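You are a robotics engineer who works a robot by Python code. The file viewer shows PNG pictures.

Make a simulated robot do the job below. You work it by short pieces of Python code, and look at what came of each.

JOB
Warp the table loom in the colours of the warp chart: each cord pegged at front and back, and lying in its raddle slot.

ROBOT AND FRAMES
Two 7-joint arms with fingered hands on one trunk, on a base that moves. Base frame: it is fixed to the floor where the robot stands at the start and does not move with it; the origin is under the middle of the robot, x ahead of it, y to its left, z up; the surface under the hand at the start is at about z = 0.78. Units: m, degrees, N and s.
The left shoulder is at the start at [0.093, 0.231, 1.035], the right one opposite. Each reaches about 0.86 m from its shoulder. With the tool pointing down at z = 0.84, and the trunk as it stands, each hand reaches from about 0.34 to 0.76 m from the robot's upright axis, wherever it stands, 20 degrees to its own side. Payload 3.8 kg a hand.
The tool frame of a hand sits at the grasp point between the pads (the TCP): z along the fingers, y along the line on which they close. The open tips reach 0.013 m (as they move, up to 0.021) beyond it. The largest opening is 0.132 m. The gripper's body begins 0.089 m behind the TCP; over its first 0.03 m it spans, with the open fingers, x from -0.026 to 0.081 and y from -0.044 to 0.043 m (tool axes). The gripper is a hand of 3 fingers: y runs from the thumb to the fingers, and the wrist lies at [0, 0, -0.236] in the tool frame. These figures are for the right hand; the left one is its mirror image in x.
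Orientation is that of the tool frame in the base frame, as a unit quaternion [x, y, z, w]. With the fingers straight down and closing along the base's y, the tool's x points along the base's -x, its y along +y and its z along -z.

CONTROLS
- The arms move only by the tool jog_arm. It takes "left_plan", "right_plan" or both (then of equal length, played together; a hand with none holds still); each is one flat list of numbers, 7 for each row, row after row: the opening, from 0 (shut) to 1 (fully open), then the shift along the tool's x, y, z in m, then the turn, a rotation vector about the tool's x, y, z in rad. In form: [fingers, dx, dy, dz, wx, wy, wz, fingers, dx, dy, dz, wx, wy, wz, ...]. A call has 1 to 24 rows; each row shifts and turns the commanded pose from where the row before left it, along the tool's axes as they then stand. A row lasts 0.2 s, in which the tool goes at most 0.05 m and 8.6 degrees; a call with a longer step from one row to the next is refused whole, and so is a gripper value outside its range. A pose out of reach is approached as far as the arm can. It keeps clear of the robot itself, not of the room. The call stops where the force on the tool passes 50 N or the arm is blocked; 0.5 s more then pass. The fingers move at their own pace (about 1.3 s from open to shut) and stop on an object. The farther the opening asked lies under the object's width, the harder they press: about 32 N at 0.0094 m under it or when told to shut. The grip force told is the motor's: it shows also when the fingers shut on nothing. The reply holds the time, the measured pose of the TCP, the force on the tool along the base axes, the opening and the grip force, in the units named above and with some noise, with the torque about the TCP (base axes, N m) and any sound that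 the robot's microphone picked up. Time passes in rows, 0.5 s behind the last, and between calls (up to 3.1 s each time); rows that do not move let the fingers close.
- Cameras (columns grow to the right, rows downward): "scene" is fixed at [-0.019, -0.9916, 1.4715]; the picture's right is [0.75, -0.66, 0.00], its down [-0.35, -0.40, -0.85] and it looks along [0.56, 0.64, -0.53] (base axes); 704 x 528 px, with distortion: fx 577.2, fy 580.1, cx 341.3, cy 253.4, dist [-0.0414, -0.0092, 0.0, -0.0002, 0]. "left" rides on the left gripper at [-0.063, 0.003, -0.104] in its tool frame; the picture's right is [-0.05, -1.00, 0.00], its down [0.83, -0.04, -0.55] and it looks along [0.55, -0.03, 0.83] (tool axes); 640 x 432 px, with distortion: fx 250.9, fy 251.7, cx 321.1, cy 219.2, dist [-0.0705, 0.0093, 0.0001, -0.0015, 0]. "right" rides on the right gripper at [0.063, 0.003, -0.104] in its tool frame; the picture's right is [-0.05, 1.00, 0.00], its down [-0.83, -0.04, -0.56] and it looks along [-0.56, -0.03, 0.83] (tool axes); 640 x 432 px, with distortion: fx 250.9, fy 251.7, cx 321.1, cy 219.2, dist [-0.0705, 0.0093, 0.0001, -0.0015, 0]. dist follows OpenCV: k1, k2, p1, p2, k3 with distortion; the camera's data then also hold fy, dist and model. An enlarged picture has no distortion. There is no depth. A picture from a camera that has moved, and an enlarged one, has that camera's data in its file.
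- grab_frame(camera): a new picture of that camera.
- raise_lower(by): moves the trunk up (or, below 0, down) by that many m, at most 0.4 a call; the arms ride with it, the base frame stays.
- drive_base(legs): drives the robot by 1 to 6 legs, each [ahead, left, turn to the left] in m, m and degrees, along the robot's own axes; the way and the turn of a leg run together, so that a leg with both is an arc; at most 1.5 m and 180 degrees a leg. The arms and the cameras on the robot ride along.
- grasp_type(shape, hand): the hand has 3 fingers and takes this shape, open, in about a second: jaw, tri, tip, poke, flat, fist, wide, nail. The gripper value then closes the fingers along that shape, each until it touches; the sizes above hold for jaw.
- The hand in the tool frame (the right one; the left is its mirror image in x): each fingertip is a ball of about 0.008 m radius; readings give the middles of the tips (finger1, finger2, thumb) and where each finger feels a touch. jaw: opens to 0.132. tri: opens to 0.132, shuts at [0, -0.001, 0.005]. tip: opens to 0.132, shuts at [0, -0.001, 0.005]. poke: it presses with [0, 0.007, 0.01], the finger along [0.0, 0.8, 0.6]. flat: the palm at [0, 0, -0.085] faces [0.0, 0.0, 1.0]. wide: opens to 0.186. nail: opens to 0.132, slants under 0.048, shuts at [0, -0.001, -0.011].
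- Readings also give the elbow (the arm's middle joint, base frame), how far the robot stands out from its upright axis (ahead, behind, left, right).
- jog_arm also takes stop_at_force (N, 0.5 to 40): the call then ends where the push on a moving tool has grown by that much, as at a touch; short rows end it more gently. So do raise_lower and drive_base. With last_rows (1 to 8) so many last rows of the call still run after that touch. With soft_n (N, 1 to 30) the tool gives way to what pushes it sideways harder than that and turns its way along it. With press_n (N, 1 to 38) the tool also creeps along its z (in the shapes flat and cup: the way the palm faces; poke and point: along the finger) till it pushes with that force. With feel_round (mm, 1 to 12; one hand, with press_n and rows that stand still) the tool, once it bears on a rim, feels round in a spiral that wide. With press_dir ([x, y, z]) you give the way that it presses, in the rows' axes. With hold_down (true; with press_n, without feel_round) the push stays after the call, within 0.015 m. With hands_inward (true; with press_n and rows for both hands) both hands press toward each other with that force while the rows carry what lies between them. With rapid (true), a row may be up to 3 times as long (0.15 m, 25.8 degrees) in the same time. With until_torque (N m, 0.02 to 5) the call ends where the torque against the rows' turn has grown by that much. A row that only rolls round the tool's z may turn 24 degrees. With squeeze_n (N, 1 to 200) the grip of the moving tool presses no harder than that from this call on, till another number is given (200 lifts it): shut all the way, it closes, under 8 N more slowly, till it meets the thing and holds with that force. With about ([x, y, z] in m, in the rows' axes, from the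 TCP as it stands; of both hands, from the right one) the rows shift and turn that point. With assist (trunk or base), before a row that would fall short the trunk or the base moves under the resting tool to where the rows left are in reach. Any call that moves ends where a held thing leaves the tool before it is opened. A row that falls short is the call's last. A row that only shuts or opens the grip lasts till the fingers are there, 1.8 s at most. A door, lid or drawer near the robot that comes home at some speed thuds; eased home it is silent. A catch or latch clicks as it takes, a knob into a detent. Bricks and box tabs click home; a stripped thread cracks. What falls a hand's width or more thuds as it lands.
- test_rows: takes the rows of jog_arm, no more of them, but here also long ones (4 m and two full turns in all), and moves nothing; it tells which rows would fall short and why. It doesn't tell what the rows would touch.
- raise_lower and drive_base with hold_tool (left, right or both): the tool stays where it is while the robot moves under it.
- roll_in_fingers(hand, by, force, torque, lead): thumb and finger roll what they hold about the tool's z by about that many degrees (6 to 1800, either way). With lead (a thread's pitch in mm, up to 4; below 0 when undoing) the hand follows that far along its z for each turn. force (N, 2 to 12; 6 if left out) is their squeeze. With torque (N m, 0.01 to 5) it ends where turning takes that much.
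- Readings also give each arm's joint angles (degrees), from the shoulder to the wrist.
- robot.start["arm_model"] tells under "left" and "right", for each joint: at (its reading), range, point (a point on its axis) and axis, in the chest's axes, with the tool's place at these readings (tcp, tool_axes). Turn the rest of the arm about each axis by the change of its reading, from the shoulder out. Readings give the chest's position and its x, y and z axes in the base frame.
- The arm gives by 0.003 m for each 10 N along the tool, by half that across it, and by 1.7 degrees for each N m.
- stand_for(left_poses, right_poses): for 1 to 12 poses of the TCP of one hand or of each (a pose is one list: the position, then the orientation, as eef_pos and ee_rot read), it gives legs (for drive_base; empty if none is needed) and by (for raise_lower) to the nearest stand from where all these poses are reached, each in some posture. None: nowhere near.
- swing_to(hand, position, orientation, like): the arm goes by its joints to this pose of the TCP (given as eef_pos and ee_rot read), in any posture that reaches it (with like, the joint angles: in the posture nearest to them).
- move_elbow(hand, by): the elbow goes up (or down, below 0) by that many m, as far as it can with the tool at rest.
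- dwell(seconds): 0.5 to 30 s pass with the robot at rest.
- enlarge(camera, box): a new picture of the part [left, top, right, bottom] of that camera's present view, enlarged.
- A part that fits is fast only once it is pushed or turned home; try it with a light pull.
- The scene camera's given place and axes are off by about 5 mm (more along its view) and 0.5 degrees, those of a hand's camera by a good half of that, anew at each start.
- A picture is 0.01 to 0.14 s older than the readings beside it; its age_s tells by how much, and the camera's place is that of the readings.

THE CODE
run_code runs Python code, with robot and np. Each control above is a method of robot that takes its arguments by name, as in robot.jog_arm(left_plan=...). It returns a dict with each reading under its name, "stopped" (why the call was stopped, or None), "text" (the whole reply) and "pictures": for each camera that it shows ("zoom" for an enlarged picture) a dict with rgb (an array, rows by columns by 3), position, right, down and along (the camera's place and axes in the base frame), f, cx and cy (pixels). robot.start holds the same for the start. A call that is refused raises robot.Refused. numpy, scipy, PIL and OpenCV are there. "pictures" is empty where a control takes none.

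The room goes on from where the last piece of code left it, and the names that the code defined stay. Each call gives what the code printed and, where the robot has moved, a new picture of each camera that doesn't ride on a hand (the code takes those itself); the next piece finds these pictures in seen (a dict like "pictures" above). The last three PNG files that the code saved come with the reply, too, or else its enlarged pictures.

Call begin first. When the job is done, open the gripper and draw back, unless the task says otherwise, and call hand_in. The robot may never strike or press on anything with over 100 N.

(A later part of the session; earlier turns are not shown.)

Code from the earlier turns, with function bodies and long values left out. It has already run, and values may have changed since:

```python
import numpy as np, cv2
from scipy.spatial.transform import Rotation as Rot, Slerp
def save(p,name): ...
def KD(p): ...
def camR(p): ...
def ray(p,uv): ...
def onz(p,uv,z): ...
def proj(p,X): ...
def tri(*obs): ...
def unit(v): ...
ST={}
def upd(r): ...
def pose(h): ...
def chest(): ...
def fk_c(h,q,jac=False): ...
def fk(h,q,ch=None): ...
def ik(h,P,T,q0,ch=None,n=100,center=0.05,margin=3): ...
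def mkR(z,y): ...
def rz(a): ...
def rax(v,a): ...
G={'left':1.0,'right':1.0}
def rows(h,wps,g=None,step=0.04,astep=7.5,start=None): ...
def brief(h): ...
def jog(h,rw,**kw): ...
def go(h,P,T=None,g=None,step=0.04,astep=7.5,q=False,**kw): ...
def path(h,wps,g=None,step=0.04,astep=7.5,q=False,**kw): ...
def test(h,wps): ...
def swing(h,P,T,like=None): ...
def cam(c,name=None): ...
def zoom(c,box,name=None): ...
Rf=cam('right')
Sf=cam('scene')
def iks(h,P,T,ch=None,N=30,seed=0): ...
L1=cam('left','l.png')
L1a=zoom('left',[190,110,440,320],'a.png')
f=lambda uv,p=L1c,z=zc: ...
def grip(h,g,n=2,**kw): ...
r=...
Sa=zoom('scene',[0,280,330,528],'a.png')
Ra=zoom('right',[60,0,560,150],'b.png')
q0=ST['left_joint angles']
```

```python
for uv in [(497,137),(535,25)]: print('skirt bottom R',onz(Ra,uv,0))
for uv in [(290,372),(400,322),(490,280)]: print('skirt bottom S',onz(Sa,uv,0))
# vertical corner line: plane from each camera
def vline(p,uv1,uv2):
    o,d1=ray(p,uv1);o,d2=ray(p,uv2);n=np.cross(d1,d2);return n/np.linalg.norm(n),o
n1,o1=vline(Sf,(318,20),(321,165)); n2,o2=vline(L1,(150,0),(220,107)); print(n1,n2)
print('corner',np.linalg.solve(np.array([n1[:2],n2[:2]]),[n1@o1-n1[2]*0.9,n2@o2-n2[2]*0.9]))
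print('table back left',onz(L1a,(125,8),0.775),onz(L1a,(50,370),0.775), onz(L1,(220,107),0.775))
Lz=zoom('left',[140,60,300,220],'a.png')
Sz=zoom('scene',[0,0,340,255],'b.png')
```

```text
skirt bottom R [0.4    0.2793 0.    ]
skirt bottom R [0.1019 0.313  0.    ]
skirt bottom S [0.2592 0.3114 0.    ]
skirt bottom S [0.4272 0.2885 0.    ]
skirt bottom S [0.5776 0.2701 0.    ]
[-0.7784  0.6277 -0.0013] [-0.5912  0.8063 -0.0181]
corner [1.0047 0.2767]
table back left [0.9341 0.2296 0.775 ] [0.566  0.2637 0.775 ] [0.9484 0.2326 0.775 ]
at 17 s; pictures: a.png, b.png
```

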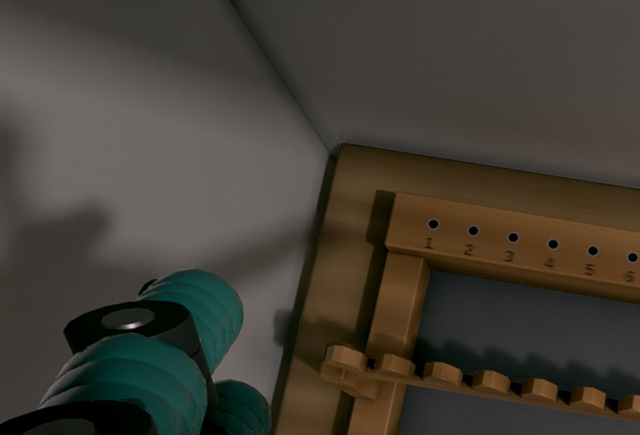

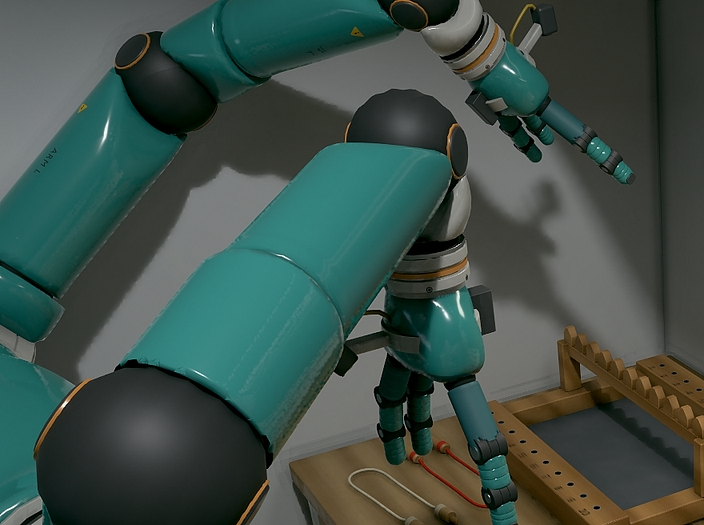

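```python
def drive(legs,**kw):
    r=upd(robot.drive_base(legs=legs,**kw)); print('base',ST['robot x, y, heading'],'out',ST['stands out'],'chest',ST['chest position'],'stop',r['stopped']); return r
def trunk(by,**kw):
    r=upd(robot.raise_lower(by=by,**kw)); print('chest',ST['chest position'],ST['chest axes'][0],ST['trunk travel left (down, up)'],'out',ST['stands out'],'stop',r['stopped']); return r
print('shelf',onz(Ra,(350,130),0),onz(Ra,(148,119),0),'stool',onz(Ra,(445,150),0),onz(Sa,(481,388),0))
r=drive([[0,-0.05,-6.2]]); print(r['text'])
R2=cam('right','r.png');L2=cam('left','l.png')
```

```text
shelf [ 0.3515 -0.2474  0.    ] [ 0.2828 -0.9487  0.    ] stool [0.4335 0.0999 0.    ] [0.4582 0.1005 0.    ]
base [-0.004, -0.05, -6.3] out [0.688, 0.286, 0.32, 0.564] chest [0.05, -0.0565, 1.014] stop None
time_s: 18.8
left_eef_pos: [0.6591, -0.1065, 1.1537]
left_ee_rot: [0.049, 0.932, -0.018, 0.357]
left_contact_force: [-0.4, -0.4, 0.2]
left_wrist_torque: [0.02, 0.02, 0.01]
left_width: 0.1319
left_grip_force: 0.1
left_shape: jaw
left_fingertips: [[-0.0121, 0.0742, 0.0053], [0.0121, 0.0746, 0.005], [-0.0004, -0.0746, 0.0041]]
left_joint angles: [158.9, 42.1, -89.3, 66.9, -90.4, 83.4, -31.8]
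left_elbow: [0.3704, 0.1627, 1.234]
right_eef_pos: [0.2767, -0.3883, 1.0489]
right_ee_rot: [0.053, 0.999, 0.0, 0.0]
right_contact_force: [0.0, 0.0, -0.5]
right_wrist_torque: [-0.01, -0.02, 0.02]
right_width: 0.1319
right_grip_force: 0.0
right_shape: tip
right_fingertips: [[0.0127, 0.0753, 0.0059], [-0.0119, 0.0744, 0.0053], [0.0001, -0.0746, 0.0036]]
right_joint angles: [62.1, 134.8, 4.0, 119.2, -37.1, 98.6, 130.6]
right_elbow: [0.0279, -0.5359, 1.2184]
trunk travel left (down, up): [-0.314, 0.168]
robot x, y, heading: [-0.004, -0.05, -6.3]
stands out: [0.688, 0.286, 0.32, 0.564]
chest position: [0.05, -0.0565, 1.014]
chest axes: [[0.8461, -0.0912, -0.5251], [0.1074, 0.9942, 0.0004], [0.522, -0.0567, 0.851]]
at 19 s; pictures: scene, r.png, l.png
```

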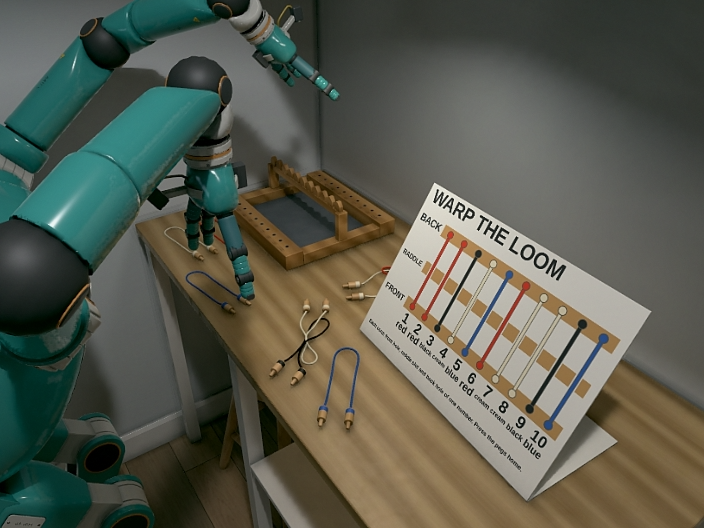

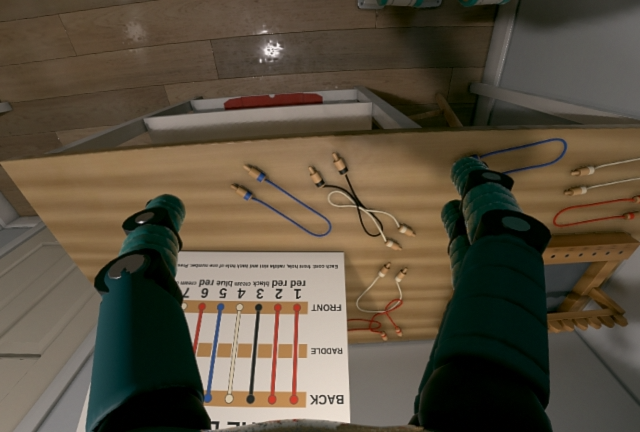

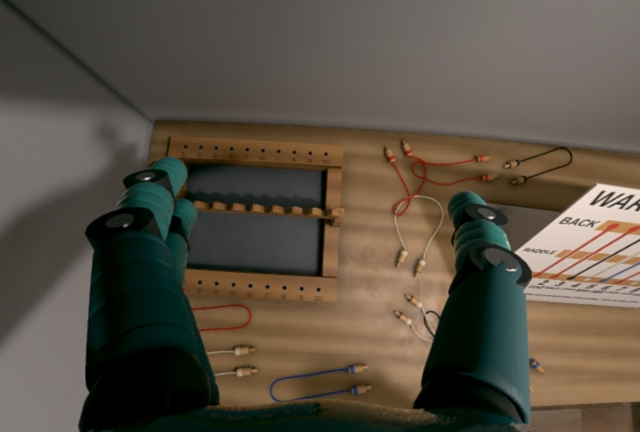

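```python
L2a=zoom('left',[370,130,510,285],'a.png')
R2a=zoom('right',[295,145,425,260],'b.png')
q0=ST['left_joint angles']
for P,z in (([0.5,-0.05,1.40],[0.85,-0.2,-0.4]),([0.55,0.0,1.42],[0.85,-0.2,-0.35]),([0.5,0.0,1.45],[0.9,-0.2,-0.25]),([0.5,0.05,1.40],[0.9,-0.1,-0.3]),([0.45,0.05,1.45],[0.9,-0.1,-0.2])):
    T=mkR(z,[0.2,1,0])
    q,e,a=ik('left',np.array(P),T,q0); print(P,q.round(),round(e,3),round(a,1),fk('left',q)[2][[3,5]].round(2).tolist())
```

```text
[0.5, -0.05, 1.4] [ 167.   48.  -52.   76. -112.  107.  -39.] 0.005 0.5 [[0.33, 0.2, 1.28], [0.3, -0.0, 1.5]]
[0.55, 0.0, 1.42] [ 167.   54.  -56.   72. -111.   99.  -47.] 0.001 0.1 [[0.32, 0.23, 1.27], [0.34, 0.05, 1.51]]
[0.5, 0.0, 1.45] [ 167.   53.  -48.   78. -118.  105.  -45.] 0.005 0.5 [[0.32, 0.23, 1.28], [0.28, 0.05, 1.51]]
[0.5, 0.05, 1.4] [ 167.   63.  -55.   91. -111.  108.  -39.] 0.0 0.0 [[0.31, 0.28, 1.26], [0.28, 0.07, 1.47]]
[0.45, 0.05, 1.45] [ 167.   58.  -46.   88. -119.  112.  -42.] 0.027 1.6 [[0.32, 0.26, 1.27], [0.24, 0.07, 1.49]]
at 19 s; pictures: a.png, b.png
```

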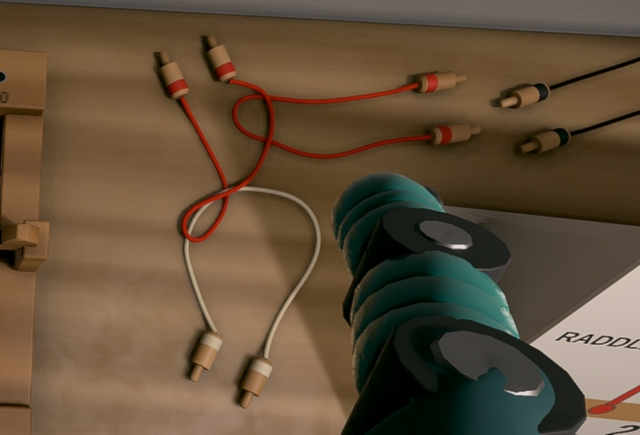

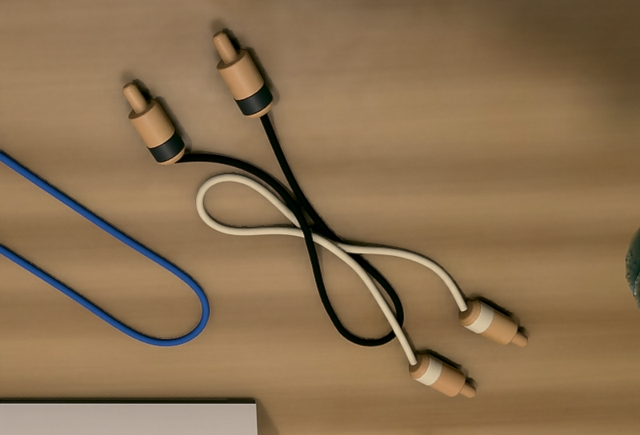

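```python
T=mkR([0.85,-0.25,-0.42],[0.25,1,0])
P=np.array([0.55,-0.08,1.40])
print(ik('left',P,T,ST['left_joint angles']))
p,R=pose('left')
print(test('left',[(P,T)]))
sl=Slerp([0,1],Rot.from_matrix([R,T]))
for s in (0.35,0.7,1.0):
    go('left',p+(P-p)*s,sl(s).as_matrix()); print(ST['left_elbow'],ST['stands out'])
    if ST['left_elbow'][1]>0.2: break
L3=cam('left','l.png')
```

```text
(array([ 167.    ,   44.4908,  -57.5398,   65.5259, -110.5707,   97.699 ,  -45.0054]), np.float64(0.003326072433357619), np.float64(0.29756875661930604))
every row is in reach
left fingertips at the last pose, as now bent (base frame): [[0.58, -0.009, 1.407], [0.57, -0.007, 1.385], [0.533, -0.151, 1.399]]
left t 19.8 p [ 0.6192 -0.095   1.2395] z [ 0.753 -0.134 -0.644] y [ 0.167  0.986 -0.01 ] F [-0.1, 0.1, 0.3] w 0.1319 gf 0.0 q [160.6, 45.8, -75.4, 71.4, -98.9, 91.1, -33.5] stop None
[0.3624, 0.1847, 1.2459] [0.65, 0.287, 0.342, 0.563]
left t 20.9 p [ 0.5838 -0.0873  1.3278] z [ 0.82  -0.206 -0.535] y [ 0.228  0.973 -0.024] F [0.3, -0.2, -0.1] w 0.1319 gf 0.1 q [163.2, 45.7, -64.5, 69.7, -105.5, 95.6, -38.7] stop None
[0.3473, 0.1848, 1.261] [0.617, 0.286, 0.348, 0.563]
left t 22.1 p [ 0.5486 -0.0822  1.3971] z [ 0.869 -0.247 -0.429] y [ 0.269  0.963 -0.011] F [-0.3, -0.5, -0.3] w 0.1319 gf 0.1 q [168.1, 44.9, -60.1, 66.8, -109.2, 96.9, -43.4] stop None
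[0.3251, 0.184, 1.2804] [0.583, 0.286, 0.345, 0.563]
at 22 s; pictures: scene, l.png
```

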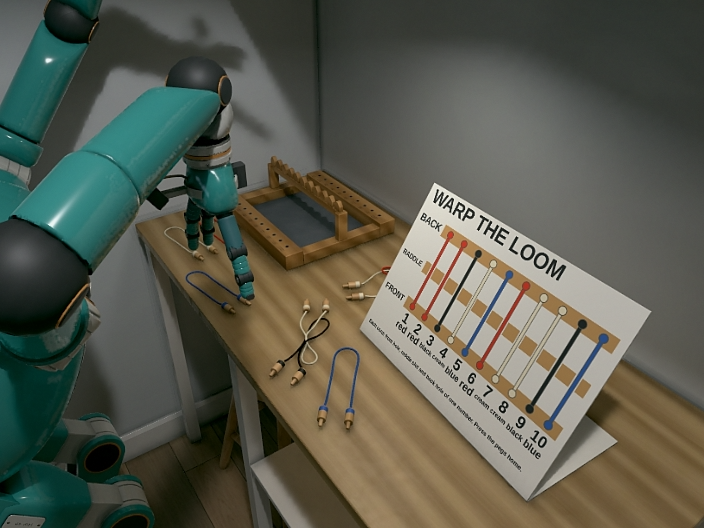

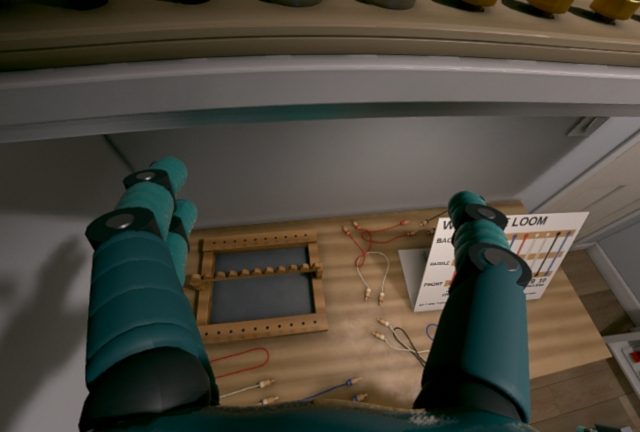

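```python
p,R=pose('left')
go('left',p+np.array([-0.02,0,-0.07]),R); print(ST['left_elbow'],ST['stands out'])
L4=cam('left','l.png'); print(L3['position'],L4['position'])
```

```text
left t 22.9 p [ 0.529  -0.0831  1.327 ] z [ 0.873 -0.246 -0.422] y [ 0.266  0.964 -0.012] F [0.4, -0.7, -0.2] w 0.1319 gf 0.1 q [160.7, 50.8, -57.7, 88.4, -109.5, 99.4, -30.0] stop None
[0.3503, 0.2171, 1.2511] [0.564, 0.286, 0.375, 0.564]
[ 0.4846 -0.0597  1.4979] [ 0.4649 -0.0607  1.4295]
at 23 s; pictures: scene, l.png
```

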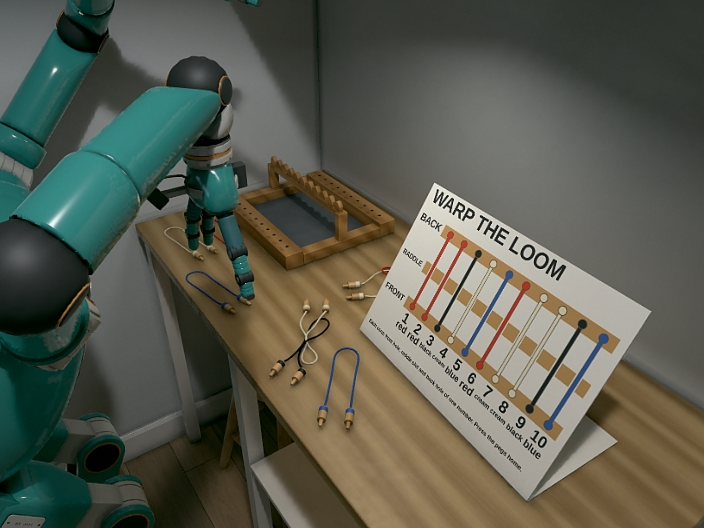

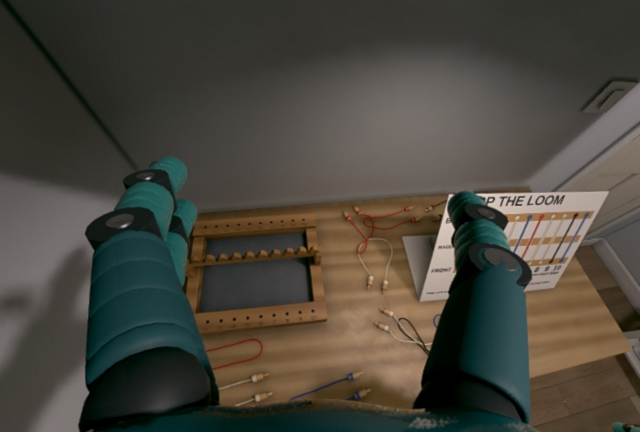

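```python
U=np.array([0.1219,0.9925,0]);V=np.array([0.9925,-0.1219,0]);Z=np.array([0,0,1.])
def Rpin(az,tilt):
    # camera (+x) toward azimuth az; tilt>0: fingers point toward az (camera on top)
    d=np.array([np.cos(np.radians(az)),np.sin(np.radians(az)),0]);t=np.radians(tilt)
    z=-Z*np.cos(t)+d*np.sin(t);x=d*np.cos(t)+Z*np.sin(t)
    return np.array([x,np.cross(z,x),z]).T
T=Rpin(-97,-20);P=np.array([0.5,-0.08,0.95])
print(T,test('right',[(P,T)]))
go('right',P,T);print(ST['right_elbow'])
C=[cam('right','r.png')]
```

```text
[[-0.1145 -0.9925  0.0417]
 [-0.9327  0.1219  0.3395]
 [-0.342   0.     -0.9397]] right hand would fall short: row 1 (row 1: joint 2 at its end (1 is at the shoulder); short by 0.125 m and 29.0 degrees; another posture of the arm reaches the last pose; with assist the robot looks for a place from which the rows are in reach)
right fingertips at the last pose, as now bent (base frame): [[0.425, -0.081, 0.941], [0.428, -0.058, 0.949], [0.574, -0.088, 0.945]]
right t 25.4 p [ 0.43   -0.1794  0.9794] z [ 0.092  0.23  -0.969] y [-0.815  0.576  0.06 ] F [0.5, -0.3, -0.6] w 0.1319 gf 0.0 q [-27.0, 146.8, 87.4, 104.3, -56.0, 78.5, 96.5] stop None
[0.2431, -0.479, 1.1782]
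at 25 s; pictures: scene, r.png
```

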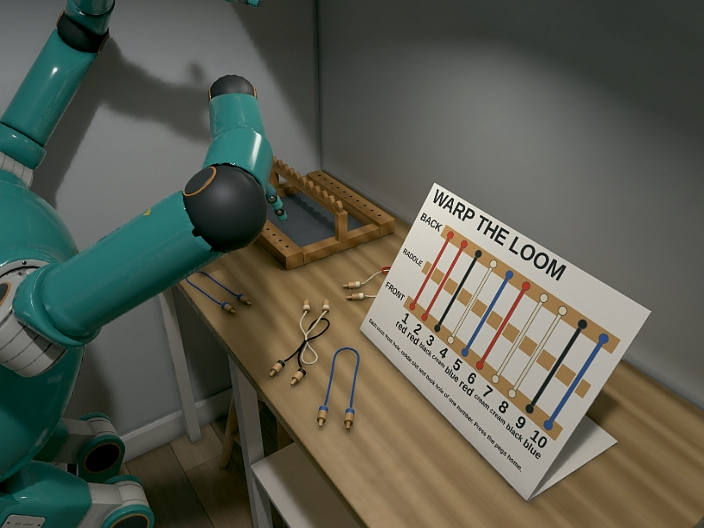

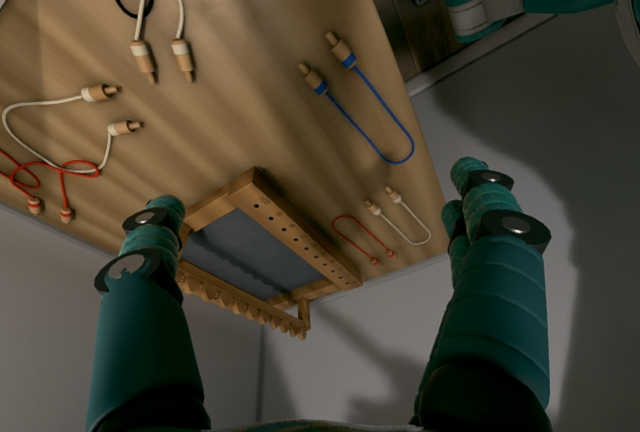

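```python
P=np.array([0.42,-0.15,0.99])
S=iks('right',P,T)
for m,q in S: print(round(m),q.round(),fk('right',q)[2][3])
q,e,a=ik('right',P,T,[110,65,-60,100,-60,80,40]);print(q,e,a)
swing('right',P,T,q); print(ST['right_elbow'])
```

```text
29 [129.  68. -61. 112. -62.  86.  81.] [ 0.3035 -0.4938  1.1192]
22 [121.  63. -49. 112. 113. -93. -96.] [ 0.3212 -0.4859  1.0851]
[129.3836  67.5695 -60.777  112.4669 -62.2251  86.0485  80.7425] 2.020852896004547e-05 0.010133666402838833
right t 31.3 p [ 0.4188 -0.1504  0.9905] z [ 0.038  0.341 -0.939] y [-0.992  0.124  0.005] F [1.4, -0.7, -0.4] w 0.1319 gf 0.0 q [129.4, 67.6, -60.4, 112.7, -62.0, 86.3, 81.2] stop None
[0.304, -0.4945, 1.1179]
at 31 s; pictures: scene
```

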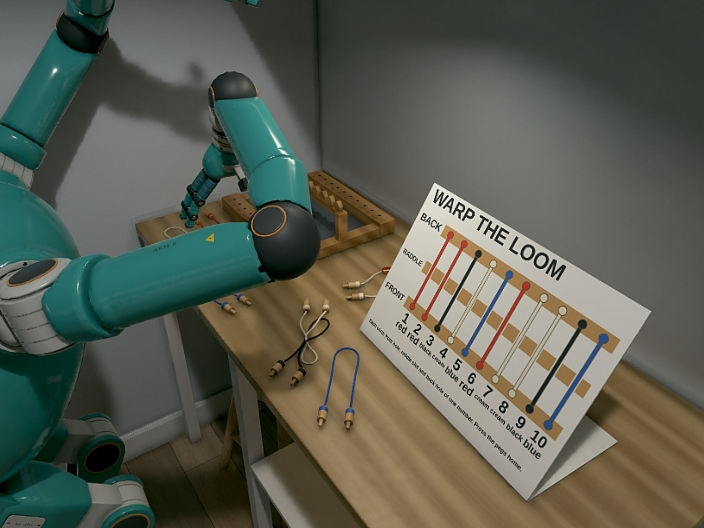

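```python
class Short(Exception): pass
def check(h,wps):
    t=test(h,wps)
    if 'every row is in reach' not in t: raise Short(t.split('\n')[0])
def go(h,P,T=None,g=None,step=0.04,astep=7.5,q=False,chk=True,**kw):
    return path(h,[(P,T)],g,step,astep,q,chk,**kw)
def path(h,wps,g=None,step=0.04,astep=7.5,q=False,chk=True,**kw):
    if chk: check(h,wps)
    r=jog(h,rows(h,wps,g,step,astep),**kw)
    if not q or r['stopped']: brief(h)
    return r
def shot(c='right',name=None,wait=0.5):
    if wait: upd(robot.dwell(seconds=wait))
    p=cam(c,name)
    if c!='scene': p['tool']=pose(c)
    return p
C=[]
for P,az,tl in (([0.58,-0.03,0.92],-97,-15),([0.59,0.0,0.87],-97,-10),([0.58,0.0,0.89],-97,15),([0.57,0.0,0.9],-140,0),([0.57,0.02,0.9],-180,10),([0.56,0.03,0.9],-220,10),([0.57,-0.02,0.9],-60,0),([0.58,0.05,0.88],-97,-35)):
    try:
        go('right',P,Rpin(az,tl)); C.append(shot()); print(ST['right_elbow'])
    except Short as e: print(e)
def sheet(ps,name,n=2):
    ims=[p['rgb'] if isinstance(p,dict) else p for p in ps]
    H=max(i.shape[0] for i in ims);W=max(i.shape[1] for i in ims)
    ims=[np.pad(i,((0,H-i.shape[0]),(0,W-i.shape[1]),(0,0))) for i in ims]
    while len(ims)%n: ims.append(np.zeros_like(ims[0]))
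    save(np.vstack([np.hstack(ims[i:i+n]) for i in range(0,len(ims),n)]),name)
sheet(C[:4],'a.png');sheet(C[4:],'b.png')
```

```text
right t 33.0 p [ 0.5829 -0.0278  0.9219] z [ 0.034  0.258 -0.966] y [-0.992  0.124 -0.002] F [-0.3, -0.4, -0.2] w 0.1319 gf 0.1 q [131.2, 31.9, -71.1, 64.1, -75.8, 87.5, 63.7] stop None
[0.3866, -0.3154, 1.0901]
right t 35.0 p [0.5893 0.0001 0.8717] z [ 0.018  0.174 -0.985] y [-0.993  0.115  0.002] F [0.2, 0.2, -0.3] w 0.1319 gf 0.0 q [130.3, 22.8, -74.9, 54.9, -78.9, 87.0, 61.5] stop None
[0.3904, -0.264, 1.0733]
right hand would fall short: row 1 (row 1: the arm is stretched; short by 0.002 m and 4.0 degrees; no clear posture reaches the last pose from here; it does with the base 0.1 m ahead and 0.0 to the left; it does with the tool turned by [9.0, -11.0, 3.0] degrees about the base axes; with assist the robot looks for a place from which the rows are in reach)
right t 37.2 p [0.5696 0.0005 0.896 ] z [ 0.001 -0.004 -1.   ] y [-0.638  0.77  -0.004] F [0.1, -0.5, 0.1] w 0.1319 gf 0.1 q [136.8, 18.0, -79.5, 50.5, -77.0, 95.5, 106.8] stop None
[0.3806, -0.2297, 1.0972]
right hand would fall short: row 1 (row 1: the arm is stretched; short by 0.004 m and 8.0 degrees; no clear posture reaches the last pose from here; it does with the base 0.1 m ahead and 0.0 to the left; it does with the tool turned by [10.0, -11.0, -2.0] degrees about the base axes; with assist the robot looks for a place from which the rows are in reach)
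right t 40.6 p [0.5578 0.028  0.8998] z [-0.137  0.113 -0.984] y [ 0.64   0.768 -0.001] F [-0.5, -0.8, 0.5] w 0.1319 gf 0.0 q [146.8, 11.7, -110.7, 37.6, -36.5, 87.6, 172.9] stop None
[0.36, -0.1886, 1.1294]
right t 46.0 p [ 0.5714 -0.0185  0.9004] z [ 0.003 -0.002 -1.   ] y [-0.867 -0.498 -0.002] F [1.2, -0.2, 0.0] w 0.1319 gf 0.2 q [145.6, 21.0, -100.3, 53.2, -57.4, 85.9, 22.0] stop None
[0.3698, -0.2401, 1.1456]
right t 48.3 p [0.5771 0.0491 0.8812] z [ 0.068  0.57  -0.819] y [-0.993  0.118  0.   ] F [-0.1, -0.8, -0.2] w 0.1319 gf 0.0 q [136.1, 34.3, -94.7, 72.9, -51.0, 49.9, 57.1] stop None
[0.3822, -0.3194, 1.1084]
at 49 s; pictures: scene, a.png, b.png
```

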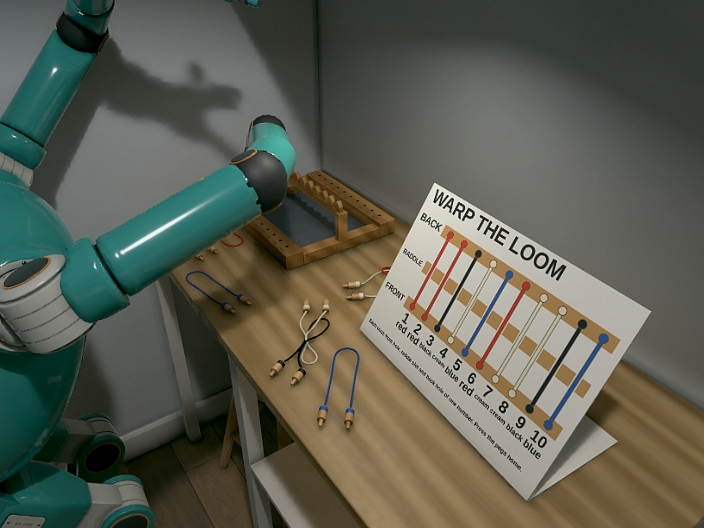

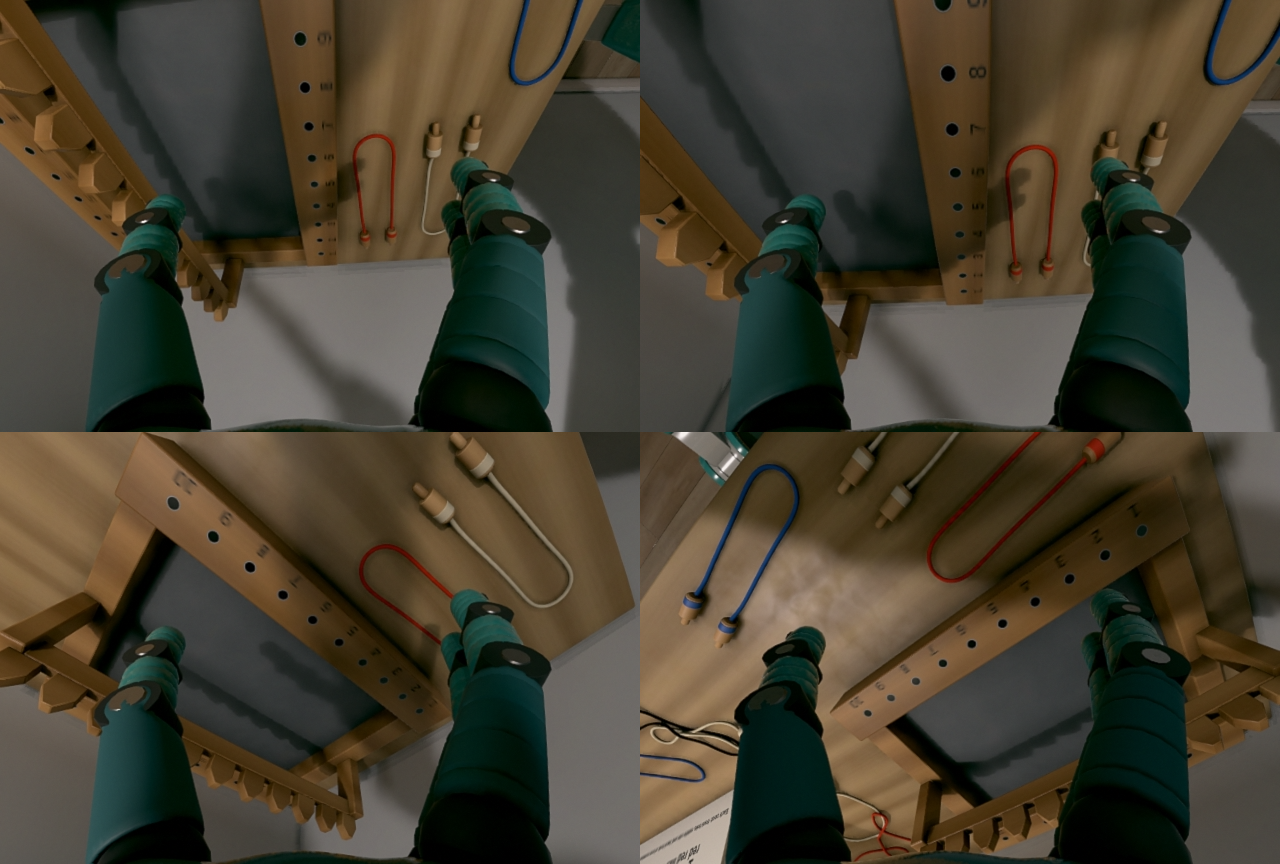

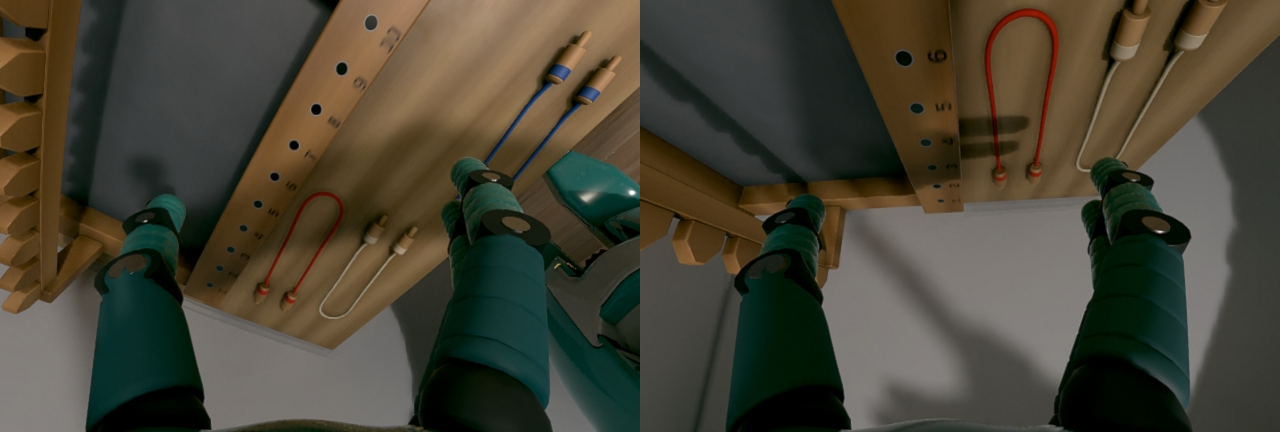

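```python
from scipy.optimize import least_squares
from scipy import ndimage as ndi
LOOM=np.array([0.5945,0.029,0.812,-7.0])  # centre of the front row, yaw
def hole(k,back=False,L=None,pitch=0.03,D=0.25):
    L=LOOM if L is None else L;a=np.radians(L[3]);v=np.array([np.cos(a),np.sin(a),0]);u=np.array([-np.sin(a),np.cos(a),0])
    return L[:3]+u*(5.5-k)*pitch+v*(D if back else 0)
def findhole(p,X,rad=0.011):
    uv=proj(p,X);d=np.linalg.norm(X-p['position']);r=int(rad/d*p['f'])+2
    H,W=p['rgb'].shape[:2];x,y=int(uv[0]),int(uv[1])
    if (X-p['position'])@p['along']<0 or x-r<0 or y-r<0 or x+r>=W or y+r>=H: return None
    im=p['rgb'][y-r:y+r+1,x-r:x+r+1].astype(float)
    s=im[...,0]-im[...,2];bg=np.median(s)
    if bg<15: return None
    m=s<bg*0.5;lb,n=ndi.label(m);best=None
    for i in range(1,n+1):
        mm=lb==i
        if mm[0].any() or mm[-1].any() or mm[:,0].any() or mm[:,-1].any() or mm.sum()<8: continue
        if best is None or mm.sum()>best.sum(): best=mm
    if best is None: return None
    w=np.clip((bg*0.8-s)/(bg*0.6),0,1)*ndi.binary_dilation(best,iterations=2)
    yy,xx=np.mgrid[:2*r+1,:2*r+1]
    return np.array([x-r+(w*xx).sum()/w.sum(),y-r+(w*yy).sum()/w.sum()])
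def corr(p,c):
    q=dict(p);R=camR(p);q['position']=np.array(p['position'])+R@c[:3];R2=R@Rot.from_rotvec(c[3:6]).as_matrix()
    q['right'],q['down'],q['along']=R2.T;return q
obs=[]
for i,p in enumerate(C):
    for k in range(1,11):
        uv=findhole(p,hole(k))
        if uv is not None: obs.append((i,k,uv))
print(len(obs))
def res(x):
    return np.concatenate([proj(corr(C[i],x[:6]),hole(k,L=x[6:10],pitch=x[10]))-uv for i,k,uv in obs]+[x[:3]/0.003*0.3,x[3:6]/0.006*0.3])
s=least_squares(res,np.r_[np.zeros(6),LOOM,0.03],loss='soft_l1',f_scale=0.5,x_scale=[.001]*3+[.003]*3+[.001]*3+[.3,.0001])
print(s.x); rr=res(s.x)[:-6].reshape(-1,2)
for i in range(len(C)):
    ii=[j for j,o in enumerate(obs) if o[0]==i]; print(i,[obs[j][1] for j in ii],rr[ii].mean(0),rr[ii].std(0))
print(np.sqrt(np.diag(np.linalg.inv(s.jac.T@s.jac)))*0.5)
```

```text
45
[ 0.0037 -0.0016  0.0036 -0.0021  0.0072  0.0009  0.5945  0.0284  0.8197 -6.661   0.0299]
0 [1, 2, 3, 4, 5, 6, 7, 8] [-0.2322  0.5773] [0.0966 0.3031]
1 [1, 2, 3, 4, 5, 6, 7, 8] [0.2274 1.8827] [0.421  5.1231]
2 [1, 2, 3, 4, 5, 6, 7, 8] [-2.3036 -0.3248] [0.3206 0.0613]
3 [1, 2, 3, 4, 5, 6, 7, 8, 9] [ 0.3079 -0.0499] [0.1347 0.0277]
4 [5, 6, 7, 8, 9, 10] [0.2583 0.2972] [0.0574 0.1151]
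5 [1, 2, 3, 4, 5, 6] [-4.0039 -0.4336] [9.7949 0.4716]
[0.0005 0.0007 0.0006 0.0023 0.0023 0.0025 0.0001 0.0002 0.0011 0.1249 0.0002]
at 49 s; pictures: none, as the robot has not moved
```

```python
for i in range(4):
    upd(robot.dwell(seconds=0.5)); p=cam('right'); print(ST['right_eef_pos'],ST['right_ee_rot'],p['position'],p['along'],findhole(p,hole(6)))
for P,az,tl in (([0.54,-0.06,0.88],-97,10),([0.53,-0.05,0.88],-40,10),([0.55,-0.03,0.88],-170,-25),([0.5,-0.05,0.88],-170,-10),([0.56,-0.08,0.87],-150,10),([0.58,-0.08,0.87],-97,-30),([0.57,-0.06,0.98],-97,0)):
    try:
        go('right',P,Rpin(az,tl),q=True); C.append(shot(wait=1.0))
    except Short as e: print(e)
def fit():
    global obs,s,CAL,LOOM
    obs=[]
    for i,p in enumerate(C):
        for k in range(1,11):
            uv=findhole(corr(p,CAL),hole(k),0.009)
            if uv is not None and np.linalg.norm(uv-proj(corr(p,CAL),hole(k)))<5: obs.append((i,k,uv))
    s=least_squares(res,np.r_[CAL,LOOM,0.03],loss='soft_l1',f_scale=1.0,x_scale=[.001]*3+[.003]*3+[.001]*3+[.3,.0001])
    print(s.x); rr=res(s.x)[:-6].reshape(-1,2)
    for i in range(len(C)):
        ii=[j for j,o in enumerate(obs) if o[0]==i]
        if ii: print(i,[obs[j][1] for j in ii],rr[ii].mean(0),rr[ii].std(0))
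    CAL=s.x[:6];LOOM=s.x[6:10]
CAL=s.x[:6];LOOM=s.x[6:10];fit()
```

```text
[0.5781, 0.0507, 0.8803] [-0.632, 0.714, 0.2, 0.226] [ 0.5625 -0.0611  0.9304] [ 0.1389  0.9217 -0.3623] [289.5212  56.7233]
[0.5781, 0.0507, 0.8803] [-0.633, 0.714, 0.199, 0.225] [ 0.5625 -0.0611  0.9304] [ 0.1387  0.9217 -0.3623] [289.4546  56.4953]
[0.5781, 0.0507, 0.8804] [-0.633, 0.714, 0.199, 0.225] [ 0.5625 -0.0611  0.9304] [ 0.1388  0.9217 -0.3623] [289.4261  56.4267]
[0.5781, 0.0507, 0.8804] [-0.633, 0.714, 0.199, 0.225] [ 0.5625 -0.0611  0.9304] [ 0.1388  0.9217 -0.3623] [289.5036  56.6502]
[ 0.0041 -0.0004  0.0018  0.0006  0.0014  0.0063  0.595   0.0287  0.8194 -7.1077  0.0302]
0 [1, 2, 3, 4, 5, 6, 7, 8, 9] [0.0495 0.5941] [0.0624 0.2873]
1 [1, 2, 3, 4, 5, 6, 7, 8] [ 0.1515 -0.5655] [0.1078 0.1208]
2 [1, 2, 3, 4, 5, 6, 7, 8, 9, 10] [-1.6988 -0.5108] [0.1802 0.1579]
3 [1, 2, 3, 4, 5, 6, 7, 8, 9, 10] [ 1.5903 -0.7258] [0.269  0.0407]
4 [1, 2, 3, 4, 5, 6, 7, 8, 9, 10] [ 1.0174 -0.1172] [0.0601 0.089 ]
5 [1, 2, 3, 4, 5, 6] [ 0.1356 -0.124 ] [0.1118 0.3015]
6 [1, 2, 3, 4, 5, 6, 7, 8, 9, 10] [-0.2722  0.4236] [0.1932 0.1599]
7 [1, 6, 7, 8, 9, 10] [-0.143   0.0788] [0.5737 0.4961]
8 [4, 5, 6, 7, 8, 9, 10] [-1.1615  0.586 ] [0.1449 0.1997]
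9 [4, 5, 6, 7, 8, 9, 10] [-0.2188 -0.8598] [0.1018 0.2501]
10 [5, 6, 7, 8, 9, 10] [-0.1382  1.0139] [0.2418 0.118 ]
11 [4, 5, 6, 7, 8, 9, 10] [ 1.3862 -0.2446] [0.1529 0.2135]
12 [1, 2, 3, 4, 5, 6, 7, 8, 9, 10] [-0.6026  0.9227] [0.106  0.0497]
at 72 s; pictures: scene
```

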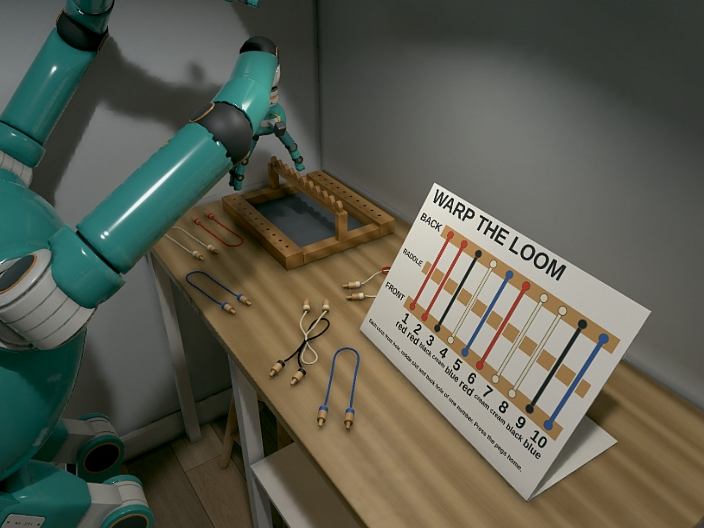

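```python
def shot(c='right',name=None,wait=0.5):
    if wait: upd(robot.dwell(seconds=wait))
    p=cam(c,name)
    if c!='scene': p['tool']=pose(c)
    return corr(p,CAL) if c=='right' else p
def zat(c,X,size=0.08,name=None,full=None):
    # enlarged picture round the point X
    p=full or cam(c)
    if c=='right' and full is None: p=corr(p,CAL)
    uv=proj(p,X);d=(np.array(X)-p['position'])@p['along'];H,W=p['rgb'].shape[:2]
    w=min(max(size/d*p['f'],W/6),W);h=w*H/W
    x0=np.clip(uv[0]-w/2,0,W-w);y0=np.clip(uv[1]-h/2,0,H-h)
    z=zoom(c,[x0,y0,x0+w,y0+h],name)
    if c!='scene': z['tool']=pose(c)
    return corr(z,CAL) if c=='right' else z
path('right',[([0.45,-0.12,0.95],Rpin(-90,15)),([0.41,-0.19,0.85],Rpin(-90,30))])
A=shot(name='a.png');Az=zat('right',[0.405,-0.166,0.789],0.11,'b.png')
print(ST['right_elbow'])
```

```text
right t 73.7 p [ 0.4084 -0.1885  0.85  ] z [ 0.002 -0.501 -0.865] y [-1.    -0.002 -0.001] F [-0.1, -0.8, 0.1] w 0.1319 gf 0.1 q [148.7, 39.4, -106.2, 110.0, -69.6, 92.5, 84.7] stop None
[0.3564, -0.3354, 1.1817]
at 74 s; pictures: scene, a.png, b.png
```

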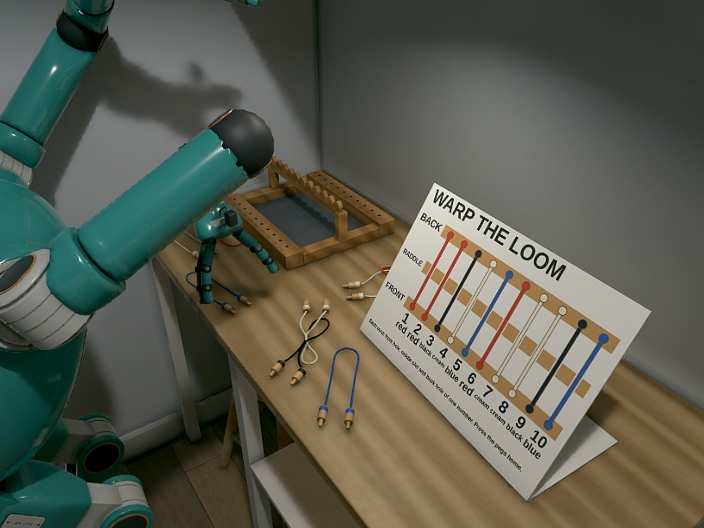

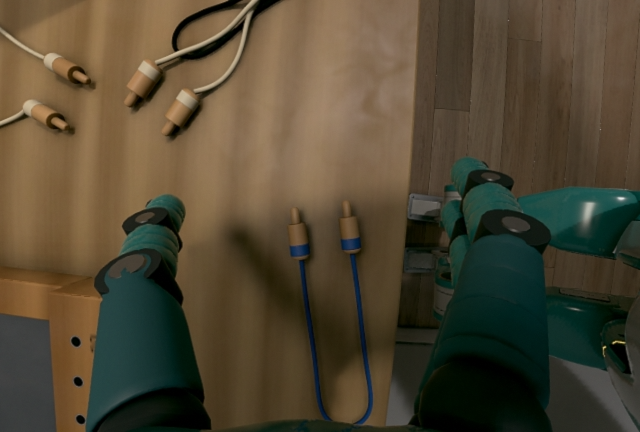

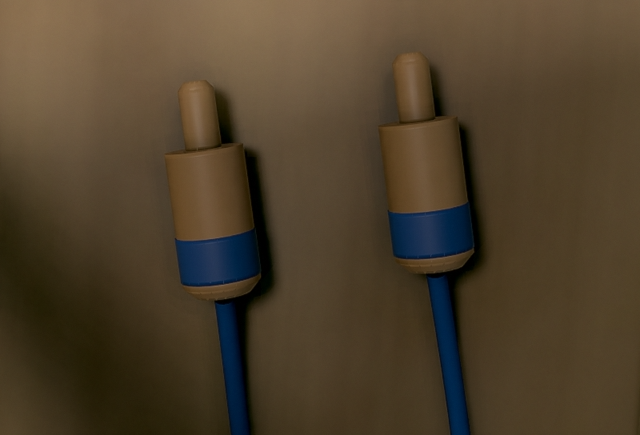

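```python
go('right',[0.48,-0.17,0.81],Rpin(-90,0),g=0.2)
grip('right',0.2)
r=go('right',[0.48,-0.17,0.78],None,step=0.002,stop_at_force=2,chk=False); print(r['text'])
upd(robot.dwell(seconds=0.5)); brief('right')
p,R=pose('right'); tips=p+np.array(ST['right_fingertips'])@R.T; print(tips)
go('right',[0.48,-0.17,0.82],Rpin(-90,0))
```

```text
right t 75.5 p [ 0.4789 -0.1722  0.8086] z [ 0.    -0.006 -1.   ] y [-1.  0.  0.] F [0.3, 0.7, 0.0] w 0.0642 gf 0.0 q [137.2, 54.0, -101.0, 104.7, -73.4, 71.9, 68.1] stop None
right t 78.8 p [ 0.4782 -0.1703  0.7949] z [-0.001 -0.007 -1.   ] y [-1.     0.     0.001] F [0.0, 0.0, 0.3] w 0.0258 gf 0.1 q [135.8, 53.0, -101.5, 104.7, -74.9, 70.7, 69.0] stop stopped in row 9 (right hand): the force on the tool changed by as much as was asked; the commanded pose now lies on the row's line, as far along as the tool got
time_s: 78.8
left_eef_pos: [0.5291, -0.0832, 1.3266]
left_ee_rot: [0.111, 0.837, -0.077, 0.53]
left_contact_force: [0.6, 0.5, -0.6]
left_wrist_torque: [0.01, 0.01, -0.02]
left_width: 0.1319
left_grip_force: 0.2
left_shape: jaw
left_fingertips: [[-0.0121, 0.0742, 0.0053], [0.0121, 0.0746, 0.005], [-0.0004, -0.0746, 0.0041]]
left_joint angles: [160.6, 50.8, -57.8, 88.4, -109.3, 99.4, -30.0]
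left_elbow: [0.3535, 0.2152, 1.2537]
right_eef_pos: [0.4782, -0.1703, 0.7949]
right_ee_rot: [0.707, -0.707, 0.002, 0.003]
right_contact_force: [0.0, 0.0, 0.3]
right_wrist_torque: [0.01, 0.01, 0.0]
right_width: 0.0258
right_grip_force: 0.1
right_shape: tip
right_fingertips: [[0.0116, 0.0208, 0.0053], [-0.0119, 0.0214, 0.0048], [-0.0001, -0.0222, 0.0039]]
right_joint angles: [135.8, 53.0, -101.5, 104.7, -74.9, 70.7, 69.0]
right_elbow: [0.3518, -0.4232, 1.1236]
right joints allow a turn about the tool's z of: [130.0, -240.0]
trunk travel left (down, up): [-0.316, 0.166]
robot x, y, heading: [-0.0041, -0.0502, -6.3]
stands out: [0.564, 0.286, 0.376, 0.401]
chest position: [0.0494, -0.0551, 1.0164]
chest axes: [[0.8472, -0.0916, -0.5234], [0.1075, 0.9942, 0.0], [0.5203, -0.0563, 0.8521]]
stopped in row 9 (right hand): the force on the tool changed by as much as was asked; the commanded pose now lies on the row's line, as far along as the tool got
right t 79.3 p [ 0.4782 -0.1703  0.7949] z [ 0.    -0.006 -1.   ] y [-1.  0.  0.] F [0.1, -0.2, 0.0] w 0.0258 gf 0.1 q [135.8, 53.0, -101.5, 104.7, -74.9, 70.7, 69.0] stop None
[[ 0.4574 -0.1819  0.7897]
 [ 0.4568 -0.1584  0.79  ]
 [ 0.5004 -0.1702  0.791 ]]
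right t 80.0 p [ 0.4814 -0.1685  0.8216] z [-0.001  0.007 -1.   ] y [-1.    -0.003  0.001] F [-0.4, -0.2, -0.9] w 0.0258 gf 0.0 q [137.6, 54.2, -99.5, 103.8, -72.2, 73.2, 67.3] stop None
at 80 s; pictures: scene
```

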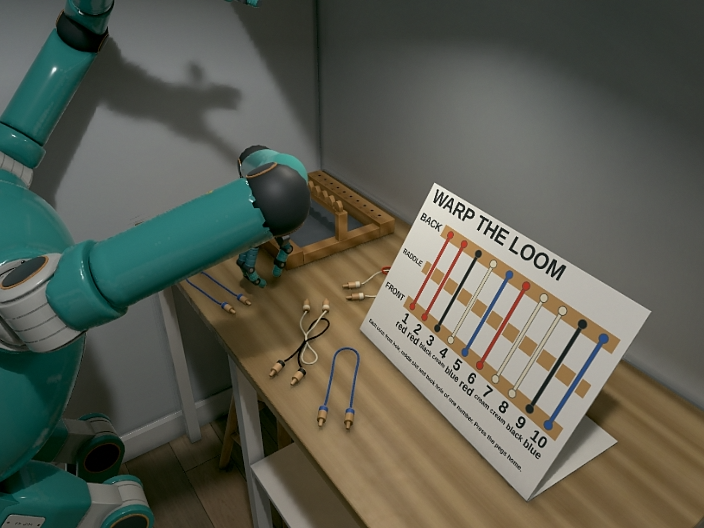

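```python
ZT=0.7815;ZP=ZT+0.007
f=lambda uv: onz(Az,uv,ZP)
for n,(l1,r1,l2,r2,l3,r3,pl,pr,tip,top) in dict(a=((165,155),(243,146),(175,241),(255,231),(181,286),(261,277),(181,115),(217,112),(195,80),(226,300)),b=((380,127),(457,118),(389,213),(468,205),(393,258),(474,250),(397,90),(432,87),(410,52),(437,274))).items():
    sh=(f(l1)+f(r1))/2;b0=(f(l2)+f(r2))/2;b1=(f(l3)+f(r3))/2;d=unit(f(tip)-b1)
    print(n,'dia',np.linalg.norm(f(l1)-f(r1)),np.linalg.norm(f(l2)-f(r2)),'pin',np.linalg.norm(f(pl)-f(pr)),'sh',sh,'d',d,np.degrees(np.arctan2(d[1],d[0])))
    print('  along',[(round((x-sh)@d,4)) for x in (f(tip),b0,b1,f(top))])
print('hole dia'); p=C[5]; print(np.linalg.norm(onz(p,(253,58),0.819)-onz(p,(273,59),0.819)))
```

```text
a dia 0.013740177241246173 0.01418197899953843 pin 0.0063064273245449325 sh [ 0.4248 -0.1782  0.7885] d [ 0.0735 -0.9973  0.    ] -85.78647349610404
  along [np.float64(0.0124), np.float64(-0.0151), np.float64(-0.0233), np.float64(-0.0266)]
b dia 0.013389677750605521 0.013785507805104862 pin 0.006056108665029038 sh [ 0.3873 -0.1814  0.7885] d [ 0.0737 -0.9973  0.    ] -85.77354469281912
  along [np.float64(0.0123), np.float64(-0.0152), np.float64(-0.0232), np.float64(-0.0267)]
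hole dia
0.009215168848115905
at 80 s; pictures: none, as the robot has not moved
```

```python
def dvec(az): return np.array([np.cos(np.radians(az)),np.sin(np.radians(az)),0])
def grasp_pose(sh,az,s=-0.017,alpha=40,phi=23.5,dz=0.0):
    d=dvec(az);a=np.radians(alpha);f=np.radians(phi)
    m=d*np.cos(a)+Z*np.sin(a);z=d*np.sin(a)-Z*np.cos(a);n=np.cross(z,m)
    T=np.array([np.cos(f)*m-np.sin(f)*n,np.sin(f)*m+np.cos(f)*n,z]).T
    c=np.array([sh[0],sh[1],ZT+0.0085+dz])+d*s
    return c-T@np.array([-0.006,-0.0004,0.0044]),T
def fine(h,P,T,tol=0.0005,n=3,**kw):
    for i in range(n):
        p,R=pose(h)
        if np.linalg.norm(p-P)<tol and np.degrees(Rot.from_matrix(R.T@T).magnitude())<0.5: break
        jog(h,rows(h,[(P,T)])+[[G[h],0,0,0,0,0,0]]*2,**kw)
    return pose(h)[0]-P
def tips(h='right'):
    p,R=pose(h);return p+np.array(ST[h+'_fingertips'])@R.T
sh=np.array([0.4248,-0.1782,ZP]);az=-85.8
P,T=grasp_pose(sh,az)
go('right',P+Z*0.035,T,g=0.16)
go('right',P+Z*0.014,T); print(fine('right',P+Z*0.014,T))
print(tips())
A=shot();Az=zat('right',P,0.09,'b.png',A)
Sz=zat('scene',P,0.2,'a.png')
```

```text
right t 81.8 p [ 0.4254 -0.165   0.8308] z [ 0.043 -0.645 -0.763] y [-0.893 -0.367  0.26 ] F [0.3, 0.6, -1.2] w 0.0195 gf 0.1 q [146.1, 27.1, -107.3, 100.0, -72.3, 99.6, 59.2] stop None
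right t 82.4 p [ 0.4244 -0.1589  0.8121] z [ 0.047 -0.64  -0.767] y [-0.894 -0.369  0.253] F [-0.1, -0.1, -0.3] w 0.0195 gf 0.0 q [144.1, 25.7, -108.0, 99.4, -73.8, 98.1, 60.5] stop None
[-0.0025 -0.0013 -0.0013]
[[ 0.4117 -0.1835  0.8175]
 [ 0.4023 -0.166   0.8023]
 [ 0.4406 -0.1588  0.8013]]
at 85 s; pictures: scene, b.png, a.png
```

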